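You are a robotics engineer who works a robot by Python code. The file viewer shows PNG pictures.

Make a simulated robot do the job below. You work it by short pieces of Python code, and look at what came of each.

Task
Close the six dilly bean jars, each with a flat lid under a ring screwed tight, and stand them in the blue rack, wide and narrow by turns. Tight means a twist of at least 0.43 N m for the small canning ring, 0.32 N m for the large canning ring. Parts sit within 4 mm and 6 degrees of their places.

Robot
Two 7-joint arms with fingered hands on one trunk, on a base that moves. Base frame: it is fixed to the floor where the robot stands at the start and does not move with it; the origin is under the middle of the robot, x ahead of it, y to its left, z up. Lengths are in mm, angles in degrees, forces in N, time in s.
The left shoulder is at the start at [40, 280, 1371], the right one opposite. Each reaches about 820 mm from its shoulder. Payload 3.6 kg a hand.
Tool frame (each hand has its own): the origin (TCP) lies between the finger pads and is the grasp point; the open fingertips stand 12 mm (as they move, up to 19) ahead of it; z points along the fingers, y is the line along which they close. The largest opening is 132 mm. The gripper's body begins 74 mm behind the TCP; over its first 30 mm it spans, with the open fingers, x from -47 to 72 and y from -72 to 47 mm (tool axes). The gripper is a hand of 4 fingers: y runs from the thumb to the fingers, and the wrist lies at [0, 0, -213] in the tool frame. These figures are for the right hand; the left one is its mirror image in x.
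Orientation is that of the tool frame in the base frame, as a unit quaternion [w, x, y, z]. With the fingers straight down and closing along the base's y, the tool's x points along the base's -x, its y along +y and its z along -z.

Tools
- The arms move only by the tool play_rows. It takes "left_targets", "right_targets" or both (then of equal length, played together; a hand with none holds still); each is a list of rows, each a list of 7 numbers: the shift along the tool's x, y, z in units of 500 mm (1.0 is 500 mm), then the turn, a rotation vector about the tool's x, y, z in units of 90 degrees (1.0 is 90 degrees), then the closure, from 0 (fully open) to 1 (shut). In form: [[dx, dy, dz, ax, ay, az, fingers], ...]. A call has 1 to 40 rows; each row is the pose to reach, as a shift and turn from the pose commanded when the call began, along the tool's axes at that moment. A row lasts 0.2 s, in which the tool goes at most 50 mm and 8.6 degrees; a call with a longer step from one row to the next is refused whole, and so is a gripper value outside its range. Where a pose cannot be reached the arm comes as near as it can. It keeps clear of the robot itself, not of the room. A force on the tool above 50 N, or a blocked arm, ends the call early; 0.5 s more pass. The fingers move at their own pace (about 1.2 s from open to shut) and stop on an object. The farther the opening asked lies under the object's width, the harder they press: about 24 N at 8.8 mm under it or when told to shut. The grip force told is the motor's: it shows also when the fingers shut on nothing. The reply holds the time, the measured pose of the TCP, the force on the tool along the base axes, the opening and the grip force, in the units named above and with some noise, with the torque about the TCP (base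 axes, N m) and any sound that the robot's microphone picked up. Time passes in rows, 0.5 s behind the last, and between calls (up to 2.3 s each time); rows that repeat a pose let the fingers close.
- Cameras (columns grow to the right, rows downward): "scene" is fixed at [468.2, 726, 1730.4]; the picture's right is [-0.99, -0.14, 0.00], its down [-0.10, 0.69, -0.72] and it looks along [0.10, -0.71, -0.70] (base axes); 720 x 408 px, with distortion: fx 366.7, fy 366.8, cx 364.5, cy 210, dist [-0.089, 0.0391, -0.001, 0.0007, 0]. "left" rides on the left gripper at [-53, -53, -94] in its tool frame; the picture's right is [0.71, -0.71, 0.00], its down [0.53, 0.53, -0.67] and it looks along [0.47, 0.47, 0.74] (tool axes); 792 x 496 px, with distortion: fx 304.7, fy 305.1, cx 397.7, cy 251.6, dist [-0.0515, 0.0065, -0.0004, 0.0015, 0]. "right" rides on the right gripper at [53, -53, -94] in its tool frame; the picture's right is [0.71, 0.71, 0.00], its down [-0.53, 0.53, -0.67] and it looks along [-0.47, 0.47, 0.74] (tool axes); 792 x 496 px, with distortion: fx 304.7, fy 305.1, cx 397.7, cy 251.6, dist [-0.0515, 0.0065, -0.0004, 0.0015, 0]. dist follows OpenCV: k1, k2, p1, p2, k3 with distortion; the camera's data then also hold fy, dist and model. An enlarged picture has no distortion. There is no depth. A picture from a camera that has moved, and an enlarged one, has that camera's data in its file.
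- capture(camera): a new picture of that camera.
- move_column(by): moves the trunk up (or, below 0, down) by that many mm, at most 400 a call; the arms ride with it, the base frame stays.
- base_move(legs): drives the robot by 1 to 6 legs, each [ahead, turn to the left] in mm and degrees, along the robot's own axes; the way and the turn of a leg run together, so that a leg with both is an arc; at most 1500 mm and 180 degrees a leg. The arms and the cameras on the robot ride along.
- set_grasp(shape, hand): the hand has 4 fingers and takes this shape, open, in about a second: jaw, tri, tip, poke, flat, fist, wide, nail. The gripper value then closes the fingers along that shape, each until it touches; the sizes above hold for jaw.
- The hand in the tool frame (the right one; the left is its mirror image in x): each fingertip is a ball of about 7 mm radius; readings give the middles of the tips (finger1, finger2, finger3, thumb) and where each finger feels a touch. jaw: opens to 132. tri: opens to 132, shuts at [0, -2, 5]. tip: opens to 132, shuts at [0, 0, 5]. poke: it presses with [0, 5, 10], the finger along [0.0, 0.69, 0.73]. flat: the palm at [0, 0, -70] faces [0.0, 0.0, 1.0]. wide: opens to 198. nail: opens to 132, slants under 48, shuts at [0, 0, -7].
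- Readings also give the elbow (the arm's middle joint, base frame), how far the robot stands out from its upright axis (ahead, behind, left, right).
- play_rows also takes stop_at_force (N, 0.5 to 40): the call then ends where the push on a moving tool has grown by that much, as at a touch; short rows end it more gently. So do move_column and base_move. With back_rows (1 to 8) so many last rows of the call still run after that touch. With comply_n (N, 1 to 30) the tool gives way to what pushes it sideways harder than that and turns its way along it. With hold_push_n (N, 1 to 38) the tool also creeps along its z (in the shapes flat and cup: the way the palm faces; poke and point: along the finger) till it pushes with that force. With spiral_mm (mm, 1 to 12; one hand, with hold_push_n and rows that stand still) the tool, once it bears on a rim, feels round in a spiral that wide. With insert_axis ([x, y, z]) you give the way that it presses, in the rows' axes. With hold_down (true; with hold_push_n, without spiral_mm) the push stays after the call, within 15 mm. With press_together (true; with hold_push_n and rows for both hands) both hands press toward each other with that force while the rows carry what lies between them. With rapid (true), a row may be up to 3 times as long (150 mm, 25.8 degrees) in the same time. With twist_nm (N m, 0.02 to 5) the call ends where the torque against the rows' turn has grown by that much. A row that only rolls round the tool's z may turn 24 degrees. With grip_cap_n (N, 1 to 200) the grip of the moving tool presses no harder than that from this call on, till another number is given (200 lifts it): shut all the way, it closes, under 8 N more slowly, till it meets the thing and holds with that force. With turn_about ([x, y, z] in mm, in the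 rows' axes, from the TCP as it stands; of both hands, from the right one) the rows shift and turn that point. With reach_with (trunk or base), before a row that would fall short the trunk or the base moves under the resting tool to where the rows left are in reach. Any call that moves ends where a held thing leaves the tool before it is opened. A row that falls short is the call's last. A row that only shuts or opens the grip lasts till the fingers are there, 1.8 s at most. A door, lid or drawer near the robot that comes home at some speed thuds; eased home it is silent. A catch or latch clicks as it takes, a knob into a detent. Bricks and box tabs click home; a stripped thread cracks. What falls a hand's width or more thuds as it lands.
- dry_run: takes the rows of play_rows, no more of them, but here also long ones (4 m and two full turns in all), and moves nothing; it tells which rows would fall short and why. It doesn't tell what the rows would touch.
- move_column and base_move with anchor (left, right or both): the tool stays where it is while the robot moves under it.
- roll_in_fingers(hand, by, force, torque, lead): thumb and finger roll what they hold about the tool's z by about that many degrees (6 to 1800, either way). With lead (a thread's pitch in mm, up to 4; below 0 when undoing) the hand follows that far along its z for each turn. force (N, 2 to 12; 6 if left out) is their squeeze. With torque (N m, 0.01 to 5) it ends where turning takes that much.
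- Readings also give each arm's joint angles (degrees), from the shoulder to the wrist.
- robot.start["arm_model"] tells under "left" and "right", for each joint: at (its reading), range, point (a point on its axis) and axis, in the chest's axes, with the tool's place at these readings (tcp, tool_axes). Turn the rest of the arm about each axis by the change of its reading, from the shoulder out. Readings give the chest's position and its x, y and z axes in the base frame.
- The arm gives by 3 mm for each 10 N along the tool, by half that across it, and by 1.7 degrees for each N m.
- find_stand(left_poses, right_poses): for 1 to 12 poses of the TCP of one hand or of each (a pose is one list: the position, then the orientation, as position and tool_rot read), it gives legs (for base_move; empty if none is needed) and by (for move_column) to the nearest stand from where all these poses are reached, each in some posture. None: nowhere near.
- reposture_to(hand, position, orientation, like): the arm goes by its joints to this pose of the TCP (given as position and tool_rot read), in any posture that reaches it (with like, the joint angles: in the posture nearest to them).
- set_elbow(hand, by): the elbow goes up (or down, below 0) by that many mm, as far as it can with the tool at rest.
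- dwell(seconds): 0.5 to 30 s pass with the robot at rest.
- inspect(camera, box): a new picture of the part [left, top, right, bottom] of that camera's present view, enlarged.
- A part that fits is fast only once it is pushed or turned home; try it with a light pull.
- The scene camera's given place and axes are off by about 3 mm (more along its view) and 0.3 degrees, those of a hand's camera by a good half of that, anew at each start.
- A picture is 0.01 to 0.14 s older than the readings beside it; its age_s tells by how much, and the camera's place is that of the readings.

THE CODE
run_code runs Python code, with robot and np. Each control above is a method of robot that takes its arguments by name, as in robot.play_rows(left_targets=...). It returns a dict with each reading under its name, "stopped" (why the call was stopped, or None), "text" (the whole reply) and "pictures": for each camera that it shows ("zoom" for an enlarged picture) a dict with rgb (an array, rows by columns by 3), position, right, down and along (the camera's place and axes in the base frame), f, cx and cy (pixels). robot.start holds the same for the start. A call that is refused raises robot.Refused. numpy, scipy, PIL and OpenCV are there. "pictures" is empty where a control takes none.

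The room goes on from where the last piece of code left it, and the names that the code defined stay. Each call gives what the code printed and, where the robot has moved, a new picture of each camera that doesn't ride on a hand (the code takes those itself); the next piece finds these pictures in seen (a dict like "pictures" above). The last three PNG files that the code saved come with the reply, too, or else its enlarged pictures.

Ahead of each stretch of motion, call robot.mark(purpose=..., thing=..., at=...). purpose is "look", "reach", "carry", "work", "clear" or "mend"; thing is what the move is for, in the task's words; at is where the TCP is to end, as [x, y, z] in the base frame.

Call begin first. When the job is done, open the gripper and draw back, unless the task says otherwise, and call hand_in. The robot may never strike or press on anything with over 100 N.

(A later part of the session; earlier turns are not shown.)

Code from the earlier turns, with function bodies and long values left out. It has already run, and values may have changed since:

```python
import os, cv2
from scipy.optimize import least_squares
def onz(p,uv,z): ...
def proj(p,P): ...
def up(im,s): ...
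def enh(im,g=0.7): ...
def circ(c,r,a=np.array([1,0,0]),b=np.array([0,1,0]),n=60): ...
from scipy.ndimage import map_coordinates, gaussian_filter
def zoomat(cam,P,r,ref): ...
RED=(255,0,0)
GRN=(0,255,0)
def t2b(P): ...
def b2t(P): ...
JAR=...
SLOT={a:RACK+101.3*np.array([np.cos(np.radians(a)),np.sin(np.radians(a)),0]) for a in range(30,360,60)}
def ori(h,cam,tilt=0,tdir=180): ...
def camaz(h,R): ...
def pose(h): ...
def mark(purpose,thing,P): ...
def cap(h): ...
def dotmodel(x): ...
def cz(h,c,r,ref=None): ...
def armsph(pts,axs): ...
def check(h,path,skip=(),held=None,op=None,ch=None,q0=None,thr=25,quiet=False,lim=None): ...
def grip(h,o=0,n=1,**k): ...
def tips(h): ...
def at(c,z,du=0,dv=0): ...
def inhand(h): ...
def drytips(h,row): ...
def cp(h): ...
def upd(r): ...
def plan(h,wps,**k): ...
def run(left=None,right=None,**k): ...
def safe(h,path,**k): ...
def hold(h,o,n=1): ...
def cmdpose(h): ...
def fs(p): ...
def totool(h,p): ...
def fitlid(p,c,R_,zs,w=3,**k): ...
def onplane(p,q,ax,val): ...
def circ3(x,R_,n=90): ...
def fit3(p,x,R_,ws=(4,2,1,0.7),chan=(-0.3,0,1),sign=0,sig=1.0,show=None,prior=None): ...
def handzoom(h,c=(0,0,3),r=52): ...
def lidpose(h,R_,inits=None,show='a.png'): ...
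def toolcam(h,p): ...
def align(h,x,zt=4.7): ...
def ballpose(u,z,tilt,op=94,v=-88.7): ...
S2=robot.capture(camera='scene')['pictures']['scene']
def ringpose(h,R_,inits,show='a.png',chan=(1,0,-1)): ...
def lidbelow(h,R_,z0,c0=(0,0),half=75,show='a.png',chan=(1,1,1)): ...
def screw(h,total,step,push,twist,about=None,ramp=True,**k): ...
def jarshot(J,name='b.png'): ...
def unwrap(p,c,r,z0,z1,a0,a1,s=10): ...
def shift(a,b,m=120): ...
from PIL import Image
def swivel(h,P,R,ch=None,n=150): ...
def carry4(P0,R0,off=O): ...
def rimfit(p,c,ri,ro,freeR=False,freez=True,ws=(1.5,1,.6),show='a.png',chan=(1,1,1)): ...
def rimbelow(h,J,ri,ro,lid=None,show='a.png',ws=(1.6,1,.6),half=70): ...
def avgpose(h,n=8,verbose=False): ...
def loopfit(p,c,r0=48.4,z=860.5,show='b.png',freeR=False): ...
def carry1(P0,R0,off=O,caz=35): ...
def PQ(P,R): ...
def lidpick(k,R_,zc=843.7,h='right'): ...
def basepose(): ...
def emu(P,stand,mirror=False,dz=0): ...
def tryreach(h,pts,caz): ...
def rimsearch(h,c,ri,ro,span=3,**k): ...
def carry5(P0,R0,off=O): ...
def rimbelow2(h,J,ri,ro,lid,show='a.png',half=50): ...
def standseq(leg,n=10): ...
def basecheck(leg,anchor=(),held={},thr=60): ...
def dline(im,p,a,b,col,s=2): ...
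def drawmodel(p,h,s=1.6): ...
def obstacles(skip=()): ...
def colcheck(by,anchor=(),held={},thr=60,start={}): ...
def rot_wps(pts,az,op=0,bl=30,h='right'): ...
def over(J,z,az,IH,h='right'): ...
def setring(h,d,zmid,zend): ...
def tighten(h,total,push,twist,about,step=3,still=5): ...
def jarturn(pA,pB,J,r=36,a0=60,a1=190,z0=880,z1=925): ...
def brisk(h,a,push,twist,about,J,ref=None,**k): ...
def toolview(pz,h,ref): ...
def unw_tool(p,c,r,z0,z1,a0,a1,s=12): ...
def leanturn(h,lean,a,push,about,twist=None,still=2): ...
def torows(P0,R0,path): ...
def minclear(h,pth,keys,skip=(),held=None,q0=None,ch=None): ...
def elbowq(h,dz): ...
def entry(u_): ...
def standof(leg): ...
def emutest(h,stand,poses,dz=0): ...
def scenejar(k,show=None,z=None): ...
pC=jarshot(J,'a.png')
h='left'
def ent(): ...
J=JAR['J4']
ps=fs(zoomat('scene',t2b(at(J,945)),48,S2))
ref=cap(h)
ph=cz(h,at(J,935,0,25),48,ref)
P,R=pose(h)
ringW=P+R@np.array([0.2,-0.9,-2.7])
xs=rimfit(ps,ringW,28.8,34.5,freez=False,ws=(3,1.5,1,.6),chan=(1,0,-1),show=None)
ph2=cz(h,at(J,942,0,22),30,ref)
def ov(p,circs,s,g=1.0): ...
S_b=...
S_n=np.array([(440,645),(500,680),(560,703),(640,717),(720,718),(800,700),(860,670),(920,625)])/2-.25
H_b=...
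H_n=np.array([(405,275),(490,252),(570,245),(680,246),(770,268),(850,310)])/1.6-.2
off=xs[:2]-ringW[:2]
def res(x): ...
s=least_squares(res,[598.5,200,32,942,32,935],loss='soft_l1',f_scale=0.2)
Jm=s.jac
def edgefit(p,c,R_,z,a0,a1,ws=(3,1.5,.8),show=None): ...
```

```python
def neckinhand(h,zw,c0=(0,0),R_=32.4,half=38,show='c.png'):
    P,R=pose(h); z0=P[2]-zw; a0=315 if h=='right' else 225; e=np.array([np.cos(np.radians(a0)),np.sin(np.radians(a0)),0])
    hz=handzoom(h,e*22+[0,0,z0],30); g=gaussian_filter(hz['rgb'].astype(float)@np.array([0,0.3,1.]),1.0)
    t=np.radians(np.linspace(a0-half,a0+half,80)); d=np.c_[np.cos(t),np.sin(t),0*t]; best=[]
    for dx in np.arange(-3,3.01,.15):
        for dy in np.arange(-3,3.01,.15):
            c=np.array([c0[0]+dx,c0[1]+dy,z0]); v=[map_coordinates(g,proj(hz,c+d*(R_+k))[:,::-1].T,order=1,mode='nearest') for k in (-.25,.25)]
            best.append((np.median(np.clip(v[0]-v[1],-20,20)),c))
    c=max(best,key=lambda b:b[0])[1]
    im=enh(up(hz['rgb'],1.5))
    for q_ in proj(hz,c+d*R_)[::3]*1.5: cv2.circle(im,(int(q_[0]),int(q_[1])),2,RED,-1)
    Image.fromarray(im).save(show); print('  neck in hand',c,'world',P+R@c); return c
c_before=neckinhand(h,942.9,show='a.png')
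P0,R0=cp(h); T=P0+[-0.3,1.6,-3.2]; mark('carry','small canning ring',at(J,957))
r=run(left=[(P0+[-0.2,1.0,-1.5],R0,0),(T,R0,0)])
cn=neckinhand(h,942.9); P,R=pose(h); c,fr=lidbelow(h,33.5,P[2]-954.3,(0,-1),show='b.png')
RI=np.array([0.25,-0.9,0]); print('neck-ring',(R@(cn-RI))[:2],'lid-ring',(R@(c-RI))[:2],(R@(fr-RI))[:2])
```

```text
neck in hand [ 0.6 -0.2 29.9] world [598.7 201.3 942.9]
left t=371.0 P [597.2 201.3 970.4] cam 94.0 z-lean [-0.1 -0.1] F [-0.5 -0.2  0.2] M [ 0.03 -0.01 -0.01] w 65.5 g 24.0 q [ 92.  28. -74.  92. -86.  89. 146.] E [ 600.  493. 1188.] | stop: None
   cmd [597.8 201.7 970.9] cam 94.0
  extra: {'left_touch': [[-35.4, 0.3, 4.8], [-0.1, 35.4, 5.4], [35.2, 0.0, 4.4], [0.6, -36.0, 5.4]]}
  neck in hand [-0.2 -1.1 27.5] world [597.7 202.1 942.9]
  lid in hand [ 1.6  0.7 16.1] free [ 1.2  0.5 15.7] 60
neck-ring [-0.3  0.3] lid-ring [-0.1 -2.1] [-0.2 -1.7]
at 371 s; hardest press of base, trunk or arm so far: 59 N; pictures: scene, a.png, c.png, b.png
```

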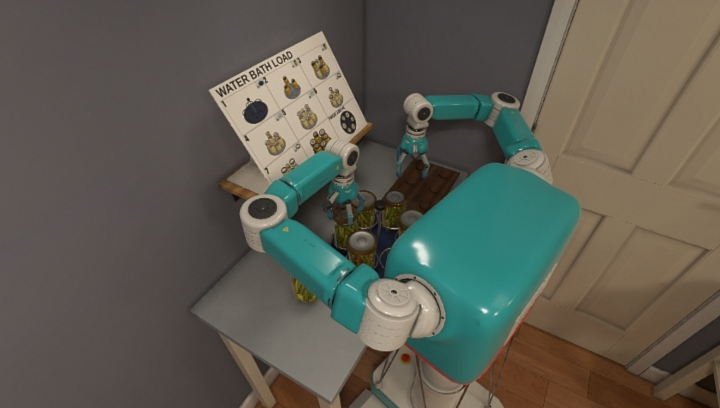

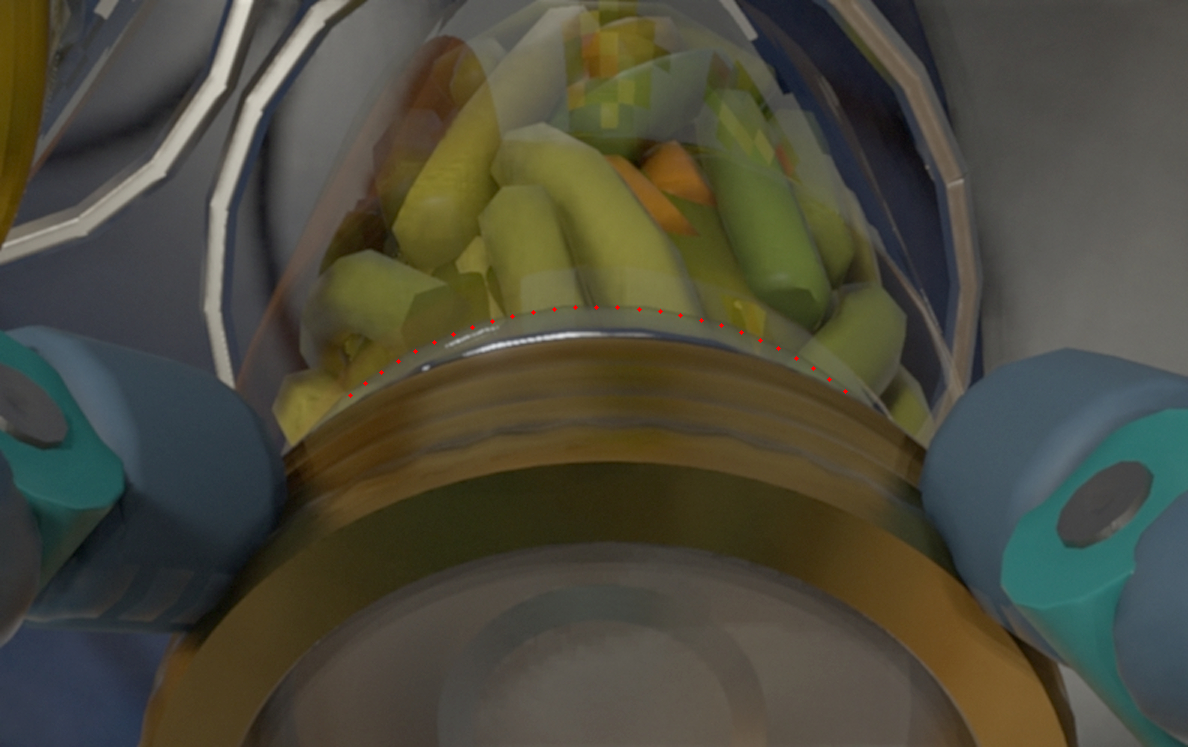

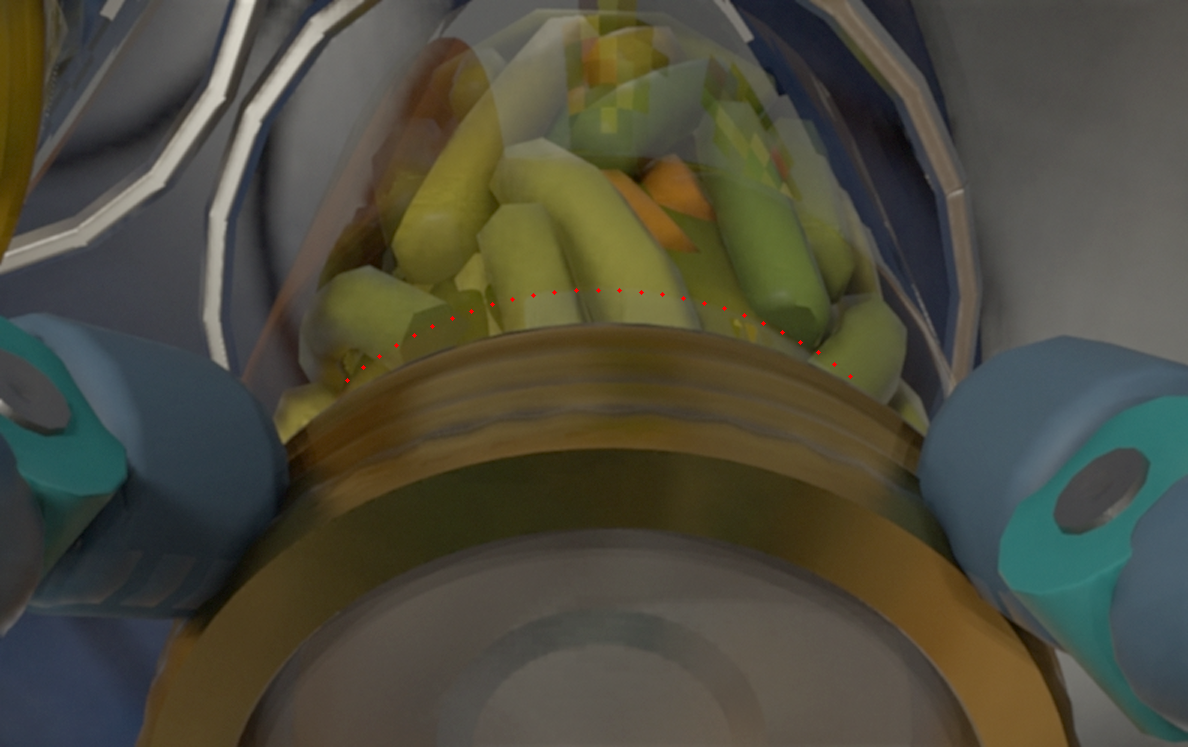

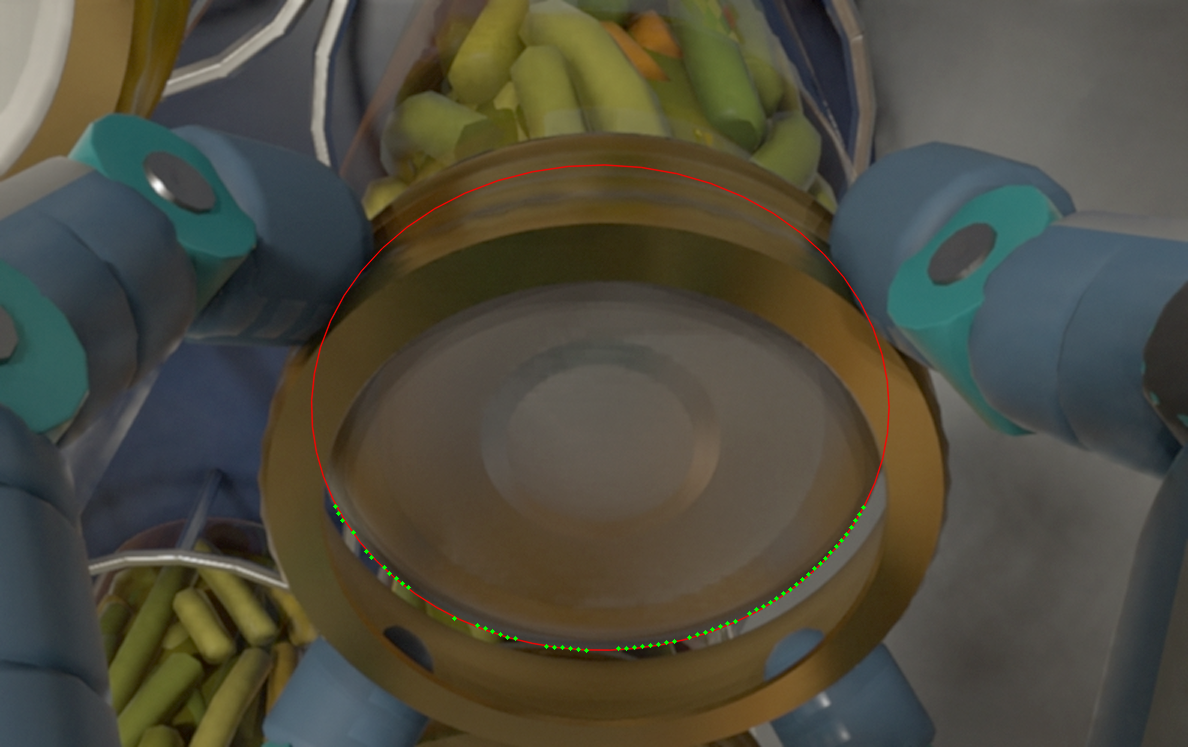

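```python
P0,R0=cp(h); r=run(left=[(P0+[-0.1,-2.2,-0.3],R0,0)])
P,R=pose(h); c,fr=lidbelow(h,33.5,P[2]-954.3,(0,-1),show='b.png')
print('lid-ring',(R@(c-RI))[:2],(R@(fr-RI))[:2])
cn=neckinhand(h,942.9,c0=(0.8,-0.4)); print('neck-ring',(R@(cn-RI))[:2])
```

```text
left t=371.7 P [598.6 199.6 969.2] cam 94.0 z-lean [-0.1 -0.1] F [ 0.5 -0.2  0.2] M [ 0.01 -0.01  0.01] w 65.2 g 23.7 q [ 92.  28. -74.  92. -86.  89. 145.] E [ 600.  492. 1187.] | stop: None
   cmd [597.7 199.6 970. ] cam 94.0
  extra: {'left_touch': [[-35.2, -0.3, 4.5], [-0.7, 34.4, 4.6], [35.6, 0.5, 5.2], [-0.4, -35.7, 4.3]]}
  lid in hand [-1.  -1.3 14.9] free [-0.6 -0.9 15.5] 61
lid-ring [-0.8  1.1] [-0.7  0.5]
  neck in hand [-0.1 -0.3 26.3] world [598.7 199.8 942.9]
neck-ring [-0.8 -0.3]
at 372 s; hardest press of base, trunk or arm so far: 59 N; pictures: scene, b.png, c.png
```

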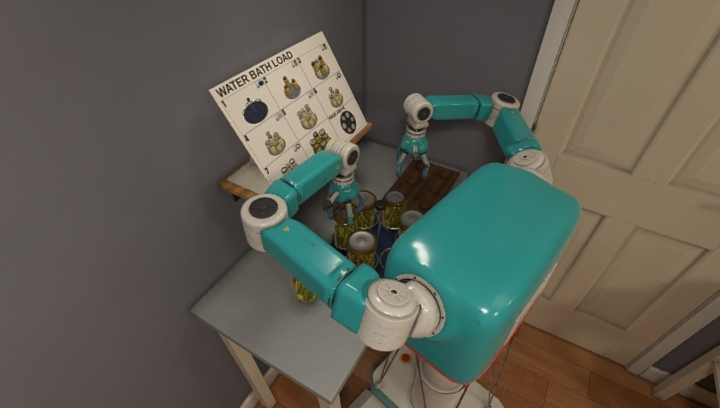

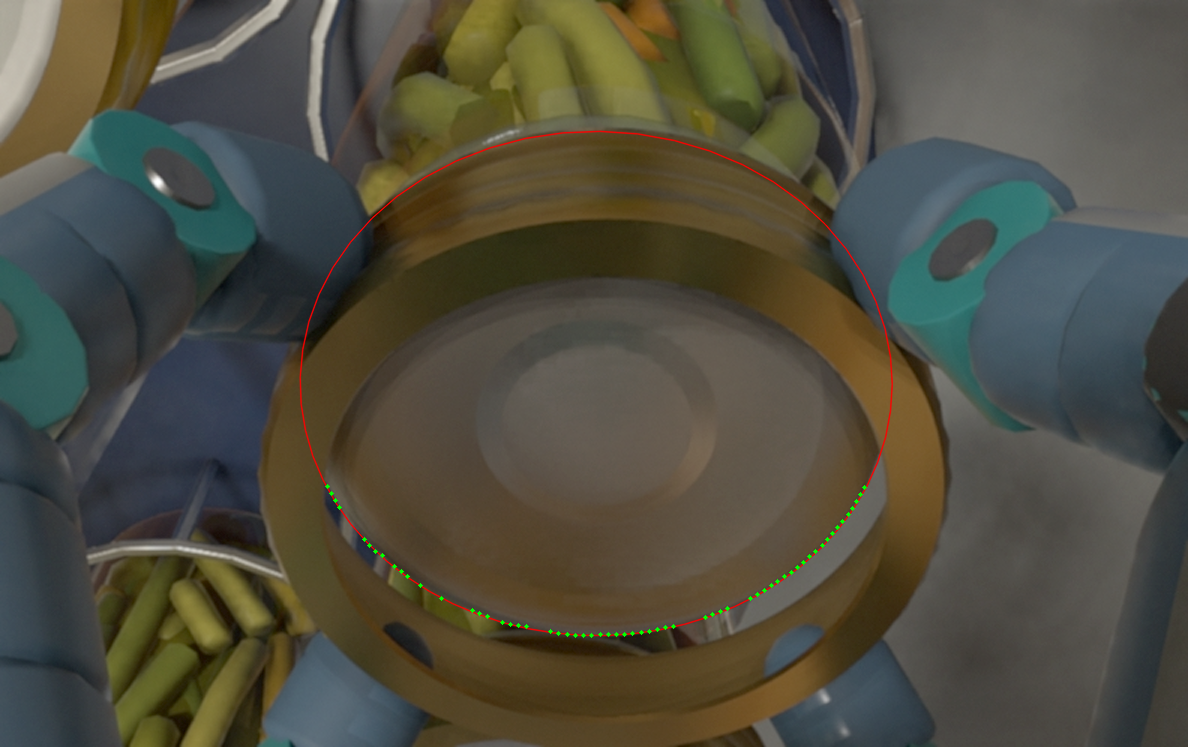

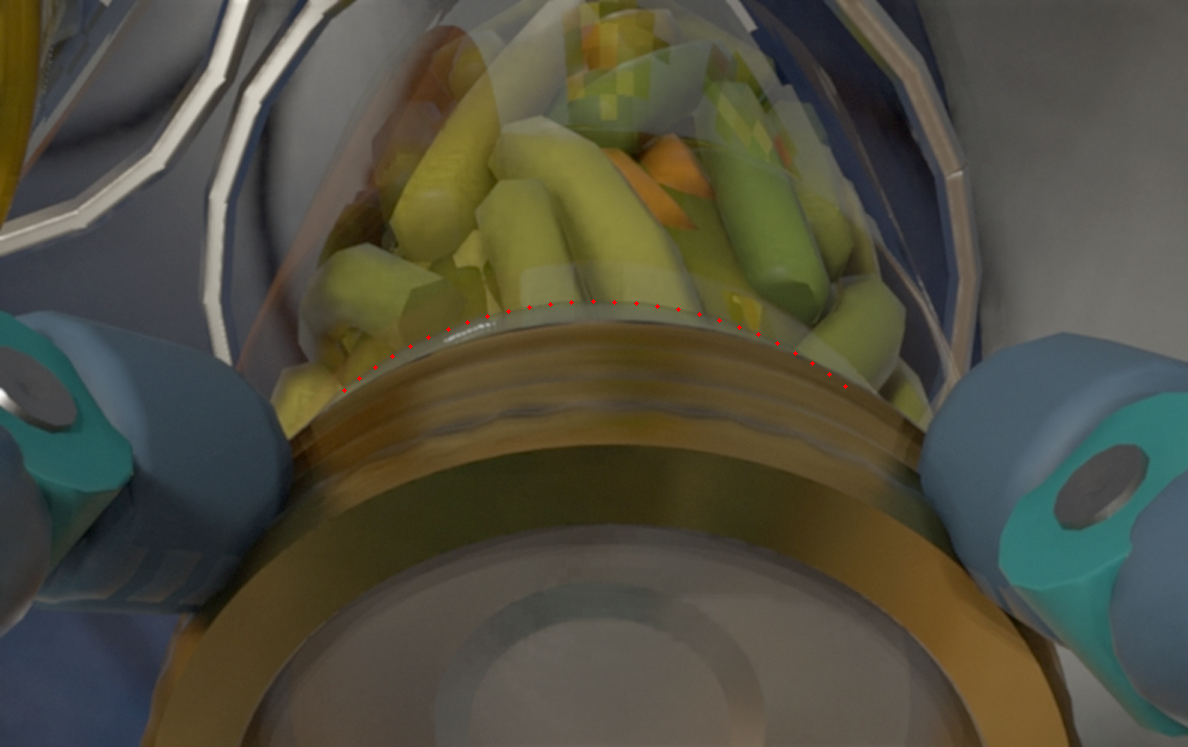

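```python
def setring2(h,d,zend,step=2.2,stop=3):
    P0,R0=cp(h); T=P0+np.r_[d[:2],0]
    rows=[(at(T,P0[2]-0.3),R0,0)]+[(at(T,z),R0,0) for z in np.arange(P0[2]-0.3-step,zend-step*.5,-step)]
    return run(**{h:rows},stop_at_force=stop)
r=setring2(h,np.array([-0.7,0.1]),954.5); tips(h)
f=ringpose(h,28.8,[np.array([0.1,-0.8,-2.6,0,0])],show='b.png')
P,R=pose(h); print('ring world',P+R@f[:3], 'top-lid',(P+R@f[:3])[2]-J[2])
pA=jarshot(J,'a.png')
```

```text
left t=374.0 P [597.1 199.5 956. ] cam 94.0 z-lean [-0.  -0.1] F [ 0.7 -0.4  2.7] M [ 0.01 -0.01 -0.02] w 65.3 g 23.9 q [ 91.  27. -75.  92. -88.  88. 146.] E [ 602.  489. 1179.] | stop: stopped in row 8 (left hand): the force on the tool changed by as much as was asked; the commanded pose now lies on the row's line, as far along as the tool got
   cmd [597.1 199.4 957. ] cam 94.0
  extra: {'left_touch': [[-35.4, 0.3, 4.9], [-0.2, 33.2, 5.5], [34.6, 0.4, 5.2], [0.2, -35.8, 4.5]], 'stopped in row 8 (left hand)': "the force on the tool changed by as much as was asked; the commanded pose now lies on the row's line, as far along as the tool got"}
  tips [[-38.4, 0.0, 5.4], [0.4, 38.7, 5.2], [39.7, -0.5, 5.3], [0.3, -39.4, 5.1]] centre [ 0.6 -0.4] R-7 32.1 world [597.9 199.4 956. ]
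  in hand [ 0.5 -1.2 -2.9  0.1 -0.1] 117 0.07
ring world [598.3 200.1 958.9] top-lid 3.8928655454675436
at 374 s; hardest press of base, trunk or arm so far: 59 N; pictures: scene, b.png, a.png
```

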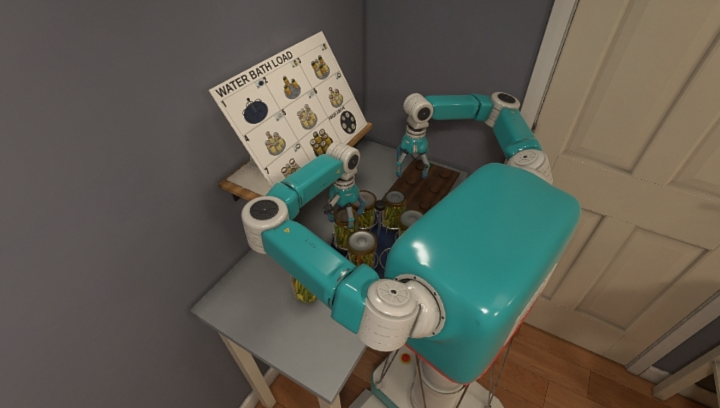

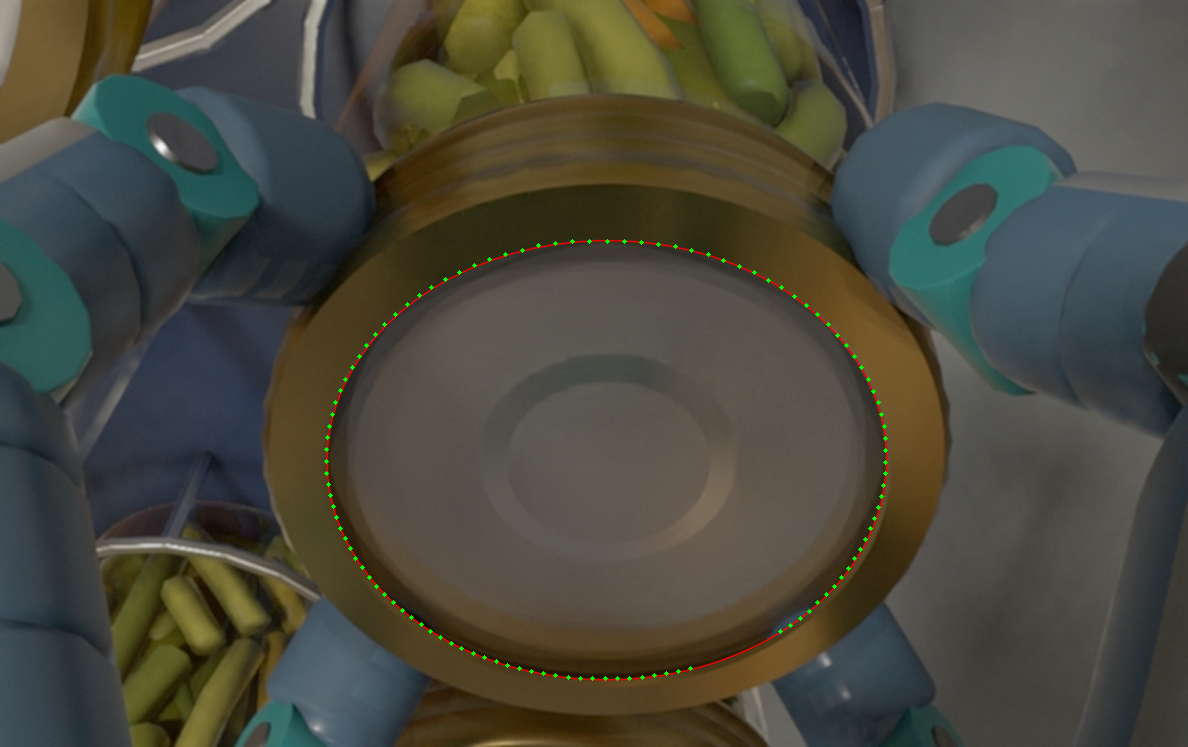

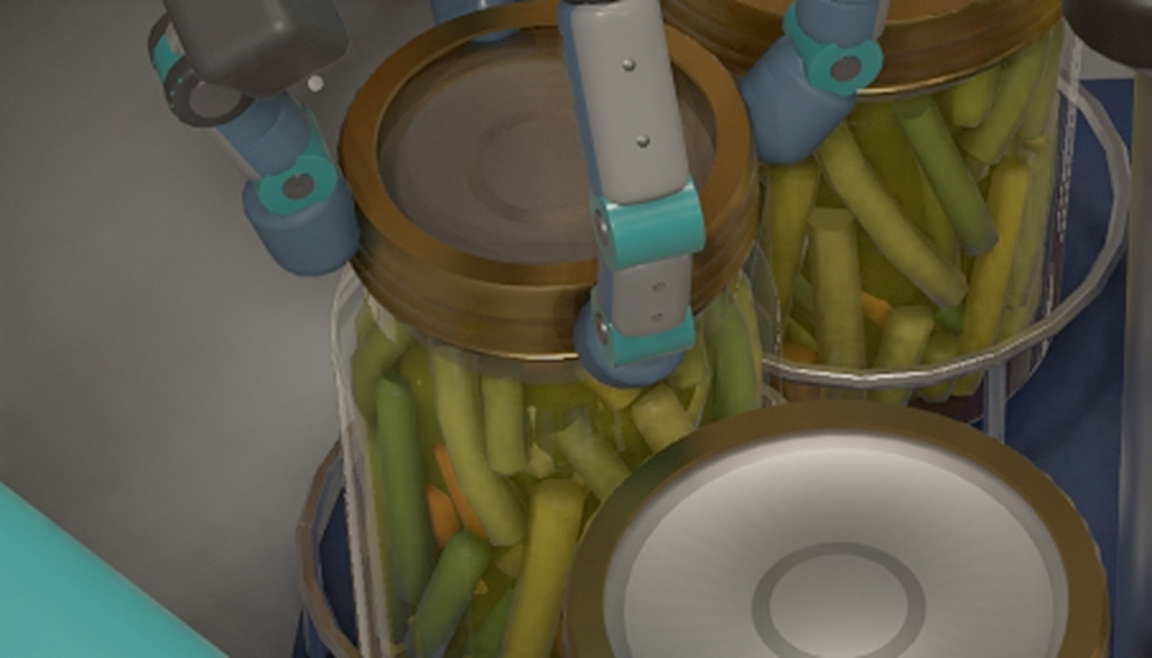

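```python
IH=np.array([0.45,-0.8,0]); J=JAR['J4']=np.array([598.4,200.3,955.])
check(h,[(at(J,950),ori(h,a),0) for a in range(94,-210,-15)],op=66,skip=('J4',),thr=25)
mark('work','small canning ring',at(J,953))
r=screw(h,278,14,8,0.12,about=IH)
pB=jarshot(J,'a.png'); print(jarturn(pA,pB,J,r=32,a0=60,a1=150,z0=895,z1=930))
f=ringpose(h,28.8,[np.array([0.5,-1.2,-2.9,0,0])],show='b.png')
P,R=pose(h); print('ring world',P+R@f[:3], 'TCP-lid',P[2]-J[2])
```

```text
plan left 21 rows; q [  89.   27.  -74.   92.  -89.   89. -155.] elbow [ 601.  490. 1170.] {'shelf': (15, 'neck', 20), 'card': (22, 'neck', 20), 'J2': (11, 'finger', 17), 'J6': (7, 'finger', 15)} BAD [('J6', 'finger', 7, 3), ('J6', 'finger', 7, 4), ('J6', 'finger', 7, 9)]
left t=379.1 P [599.3 198.8 952.4] cam 176.2 z-lean [ 0.  -0.3] F [ 0.9 -1.2  5.5] M [ 0.02 -0.01  0.04] w 65.6 g 23.9 q [  90.   27.  -74.   92.  -89.   89. -132.] E [ 599.  490. 1171.] | stop: None
  extra: {'left_touch': [[-35.0, -0.3, 4.5], [-0.3, 33.8, 4.7], [35.0, 0.1, 5.1], [0.1, -36.3, 5.1]]}
  tips [[-38.4, 0.0, 5.4], [0.4, 38.7, 5.2], [39.7, -0.5, 5.3], [0.3, -39.4, 5.1]] centre [ 0.6 -0.4] R-7 32.1 world [599.5 199.5 952.4]
  turned 277.9, sank 3.6, cmd [598.6 199.1 949. ]
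(-7.4, 0.94)
  in hand [ 0.1 -1.5 -4.1 -1.2 -0.2] 78 0.11
ring world [598.4 199.9 956.5] TCP-lid -2.6000000000000227
at 379 s; hardest press of base, trunk or arm so far: 59 N; pictures: scene, a.png, b.png
```

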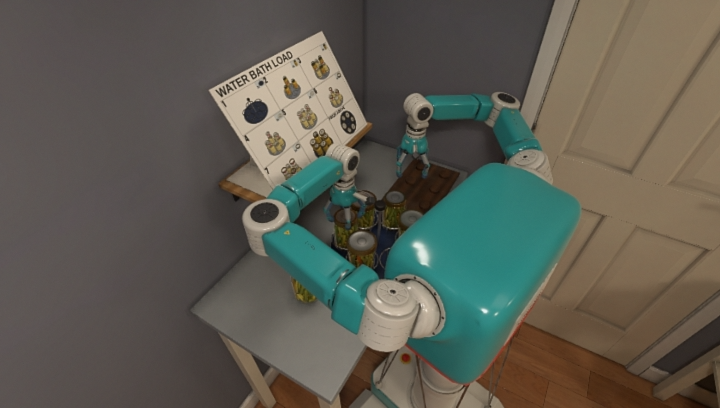

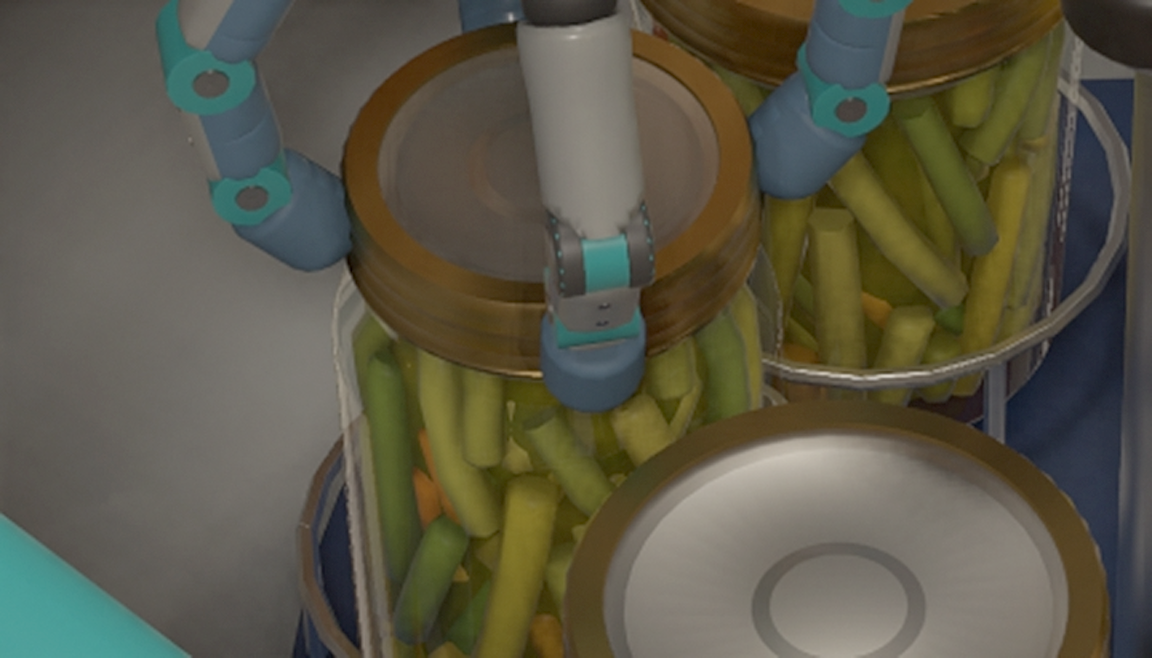

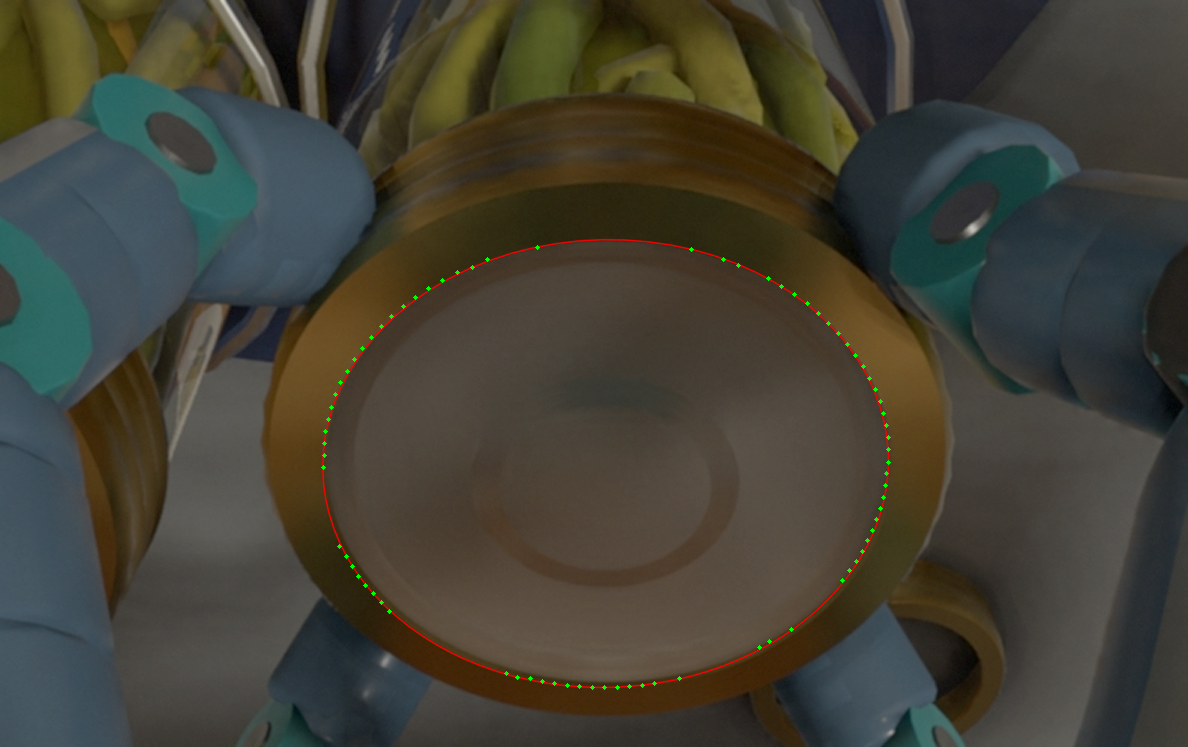

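```python
r=tighten(h,14,37,0.70,IH,step=2.8,still=7)
pC=jarshot(J,'a.png'); print(jarturn(pB,pC,J,r=32,a0=60,a1=150,z0=895,z1=930))
```

```text
left t=381.9 P [599.2 198.3 949.2] cam 162.7 z-lean [ 0.4 -0.4] F [ 1.8  0.9 36.2] M [0.04 0.11 0.39] w 65.8 g 23.9 q [  90.   26.  -74.   91.  -90.   88. -146.] E [ 599.  486. 1171.] | stop: None
  extra: {'left_still pressing with': 37, 'left_touch': [[-34.4, 0.7, 4.0], [0.2, 34.2, 4.2], [35.8, 0.1, 4.2], [0.6, -36.6, 3.4]]}
  tips [[-37.7, -0.7, 4.0], [0.1, 38.0, 4.2], [38.8, 0.0, 3.5], [0.8, -40.2, 4.5]] centre [ 0.6 -1.1] R-7 31.7 world [599.2 199.6 949.2]
  turned 13.5 cmd [598.3 199.1 932. ]
(-1.7, 0.86)
at 382 s; hardest press of base, trunk or arm so far: 59 N; pictures: scene, a.png
```

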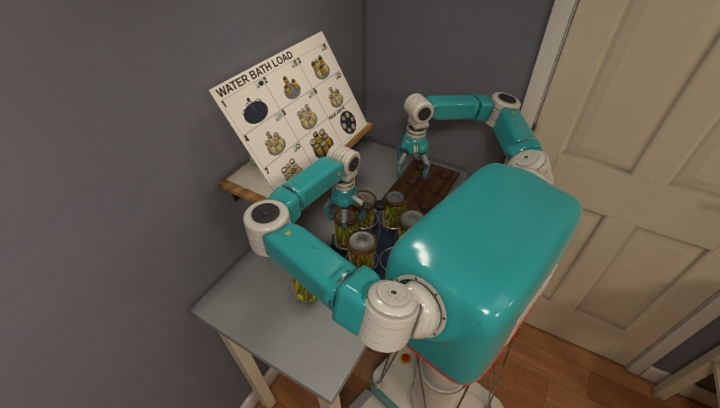

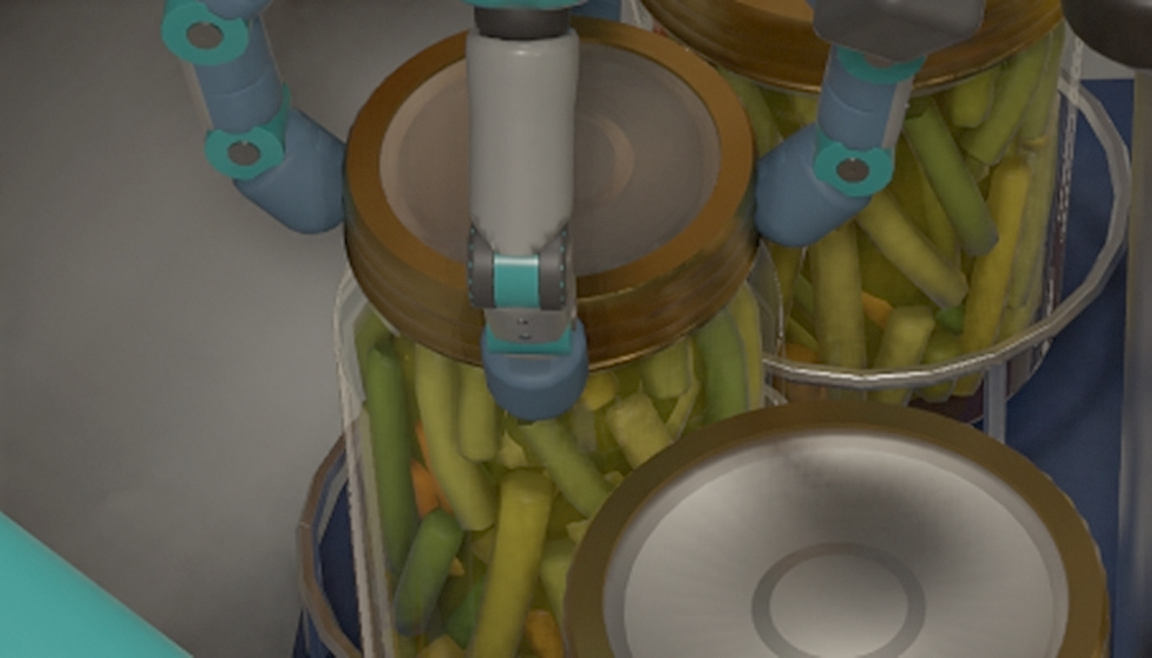

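```python
r=tighten(h,6,37,None,IH,step=2,still=0)
pD=jarshot(J,'a.png'); print(jarturn(pC,pD,J,r=32,a0=60,a1=150,z0=895,z1=930))
```

```text
left t=382.8 P [599.3 197.3 949.2] cam 157.4 z-lean [ 0.7 -0.5] F [ 1.7  0.9 37. ] M [0.09 0.1  0.57] w 65.8 g 24.2 q [  90.   26.  -74.   91.  -90.   88. -151.] E [ 599.  486. 1171.] | stop: None
  extra: {'left_still pressing with': 37, 'left_touch': [[-35.5, -0.1, 4.6], [0.8, 33.5, 3.4], [35.8, -0.1, 3.7], [-0.7, -36.0, 4.3]]}
  tips [[-37.7, -0.7, 4.0], [0.1, 38.0, 4.2], [38.8, 0.0, 3.5], [0.8, -40.2, 4.5]] centre [ 0.6 -1.1] R-7 31.7 world [599.4 198.5 949.2]
  turned 5.3 cmd [598.5 199.1 931. ]
(-3.4, 0.92)
at 383 s; hardest press of base, trunk or arm so far: 59 N; pictures: scene, a.png
```

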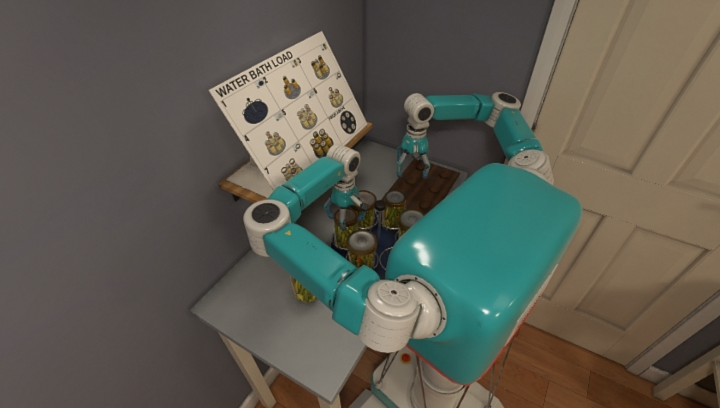

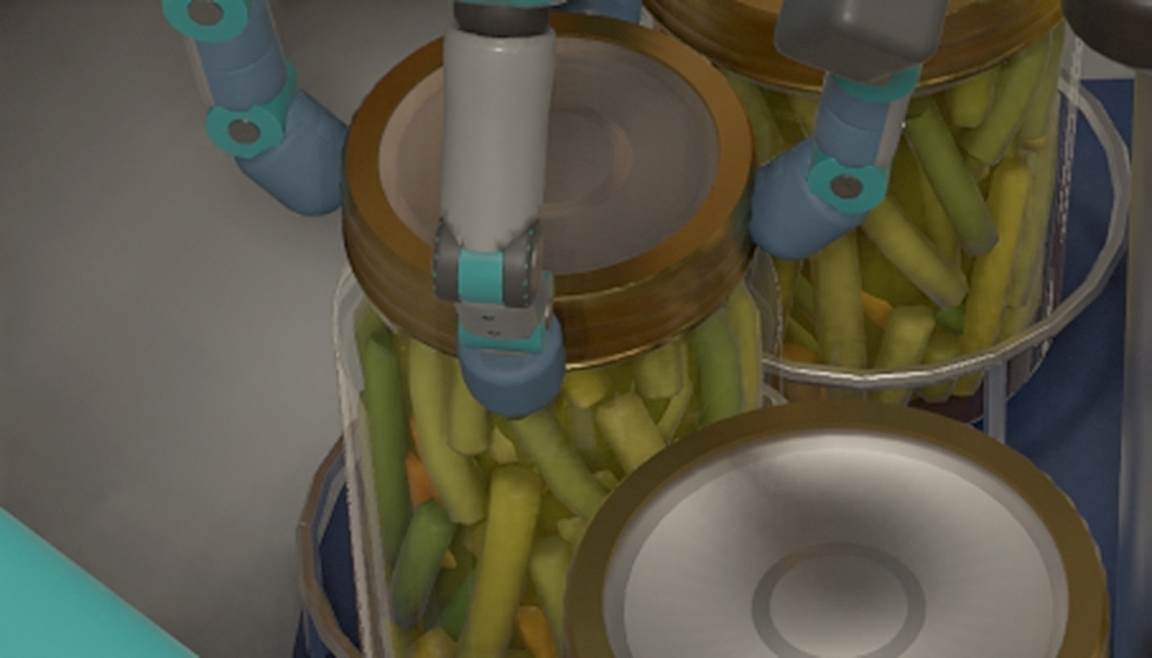

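```python
P0,R0=cp(h); az=camaz(h,R0)+0.9; Pa=at(P0,952.0)
r=run(left=[(at(Pa,942),ori(h,az-.4),0),(Pa,ori(h,az),0)])
ref=cap(h); Lp=loopfit(cz(h,at(SLOT[30],860),60,ref),SLOT[30],r0=48.2,show='c.png')
f=ringpose(h,28.8,[np.array([0.5,-1.2,-4,0,0])],show='b.png'); P,R=pose(h); W=P+R@f[:3]; print('ring world',W,'off',W[:2]-Lp[:2])
ps=fs(zoomat('scene',t2b(at(J,956)),48,S2)); xs=rimfit(ps,at(W,956),28.8,34.5,freez=False,ws=(3,1.5,1,.6),chan=(1,0,-1),show=None)
ls=loopfit(fs(zoomat('scene',t2b(at(SLOT[30],860)),62,S2)),SLOT[30],r0=48.2,show='a.png')
```

```text
left t=383.6 P [598.6 198.3 952.7] cam 157.0 z-lean [0.1 0. ] F [ 1.3 -2.3 -2.8] M [-0.14 -0.08  0.05] w 65.9 g 24.1 q [  90.   26.  -74.   92.  -89.   89. -151.] E [ 600.  484. 1171.] | stop: None
   cmd [598.4 199.4 952. ] cam 156.9
  extra: {'left_touch': [[-35.0, 0.1, 4.2], [-0.3, 34.7, 3.3], [35.8, 0.2, 4.2], [0.4, -36.0, 3.5]]}
  loop [595.7 198.8  48.2] 54
  in hand [ 0.3 -1.3 -4.7 -1.  -0.3] 86 0.12
ring world [598.4 199.6 957.4] off [2.7 0.8]
  rim [598.6 200.2 956.   28.8  34.5] 112
  loop [595.4 201.3  48.2] 35
at 384 s; hardest press of base, trunk or arm so far: 59 N; pictures: scene, c.png, b.png, a.png
```

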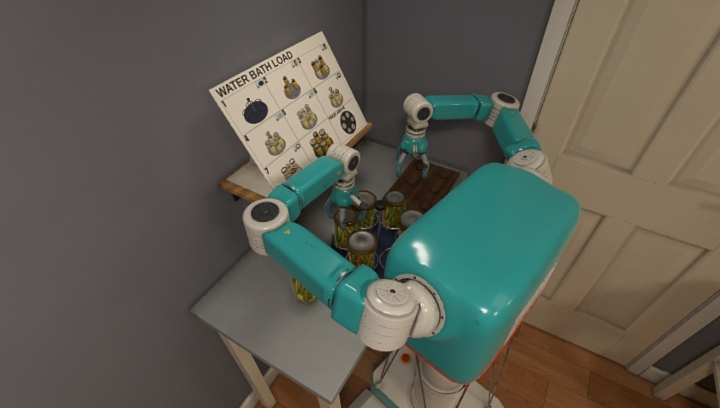

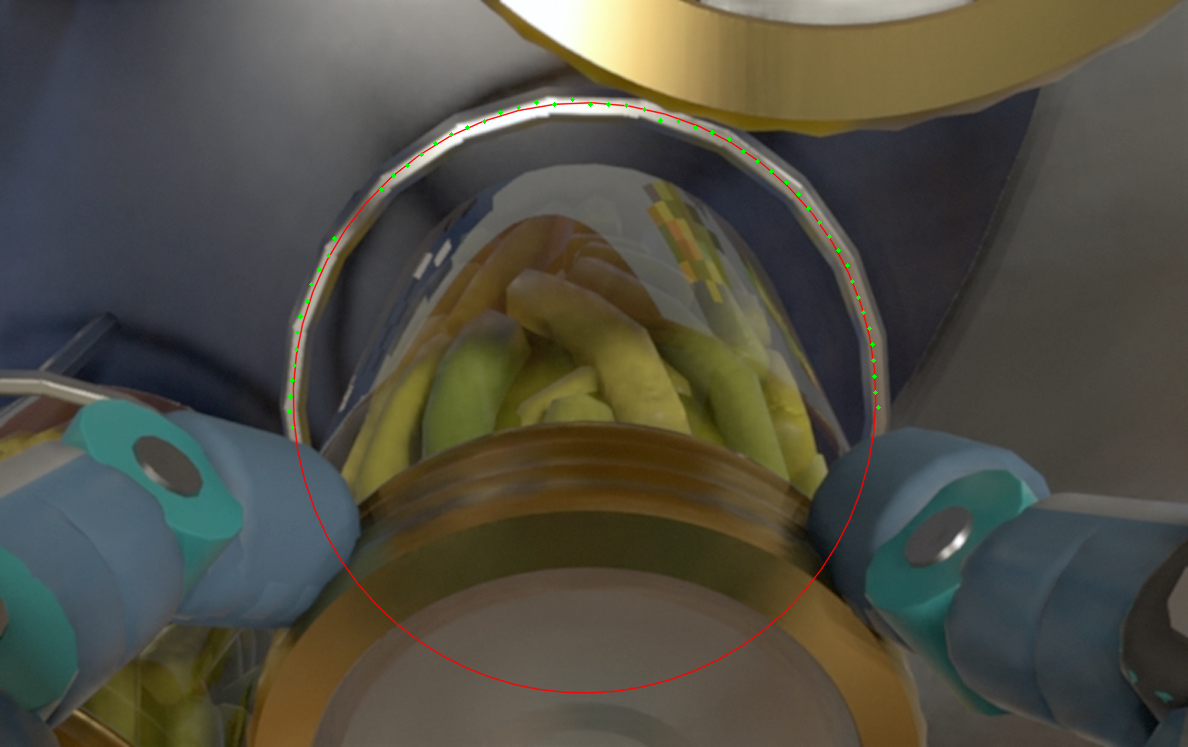

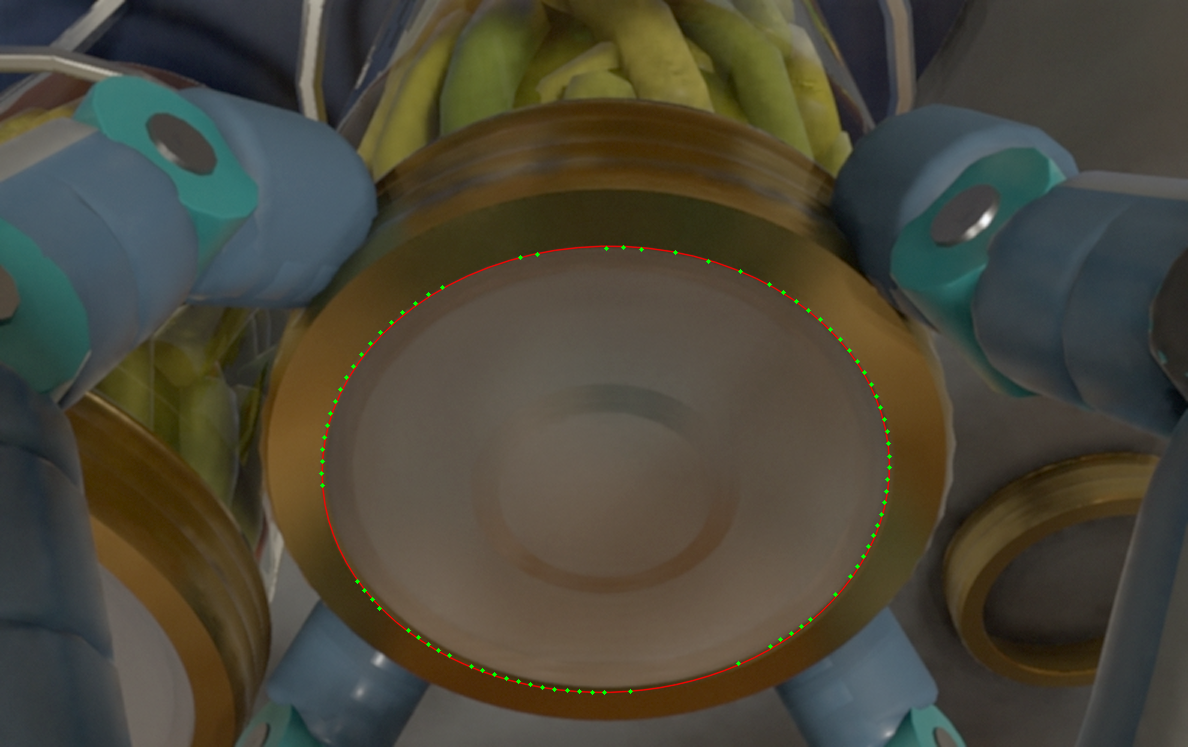

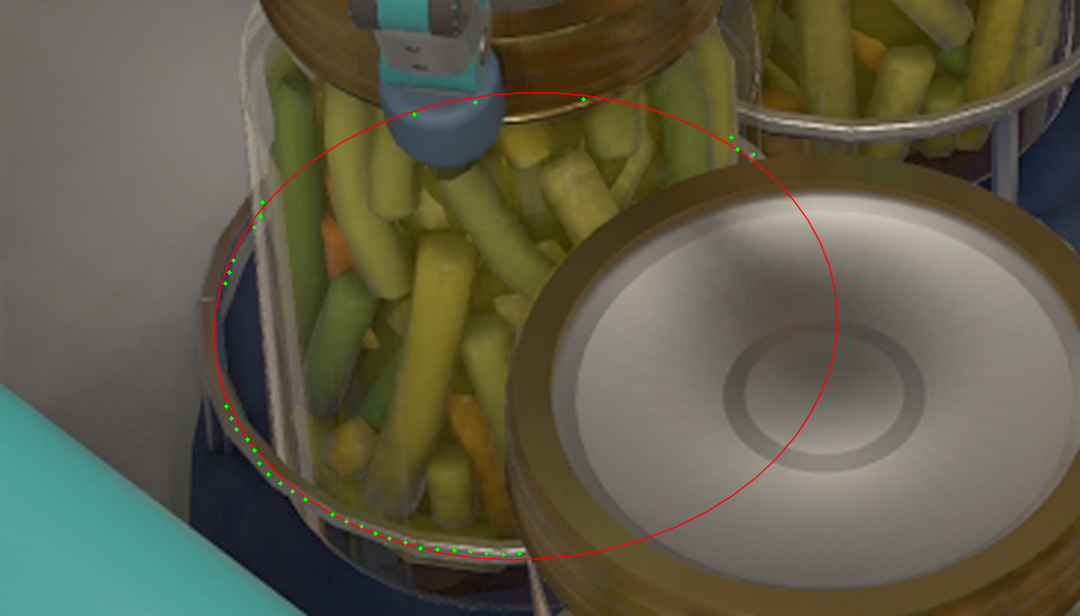

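```python
def polar(p,c,z,r0,r1,a0,a1,sa=4,sr=20):
    A,Rr=np.meshgrid(np.radians(np.arange(a0,a1,1/sa)),np.arange(r1,r0,-1/sr))
    P=np.stack([c[0]+Rr*np.cos(A),c[1]+Rr*np.sin(A),0*A+z],-1).reshape(-1,3); q=proj(p,t2b(P)).astype(np.float32)
    return cv2.remap(p['rgb'],q[:,0].reshape(A.shape),q[:,1].reshape(A.shape),cv2.INTER_CUBIC)
def showpolar(p,c,z,a0,a1,name,r0=42,r1=56,marks=(48.2,)):
    im=polar(p,c,z,r0,r1,a0,a1,sa=5,sr=30).astype(float); im=(np.clip(im/np.percentile(im,99.5),0,1)**0.7*255).astype(np.uint8).copy()
    for m in marks: im[int((r1-m)*30),::6]=(255,0,0)
    Image.fromarray(im).save(name)
pl=cz(h,at(SLOT[30],860),60,ref); showpolar(pl,Lp,860.5,157-110,157+110,'a.png')
Image.fromarray(up(ref['rgb'],1.6)).save('b.png'); Image.fromarray(up(cap('right')['rgb'],1.6)).save('c.png')
```

```text
at 384 s; hardest press of base, trunk or arm so far: 59 N; pictures: a.png, b.png, c.png
```

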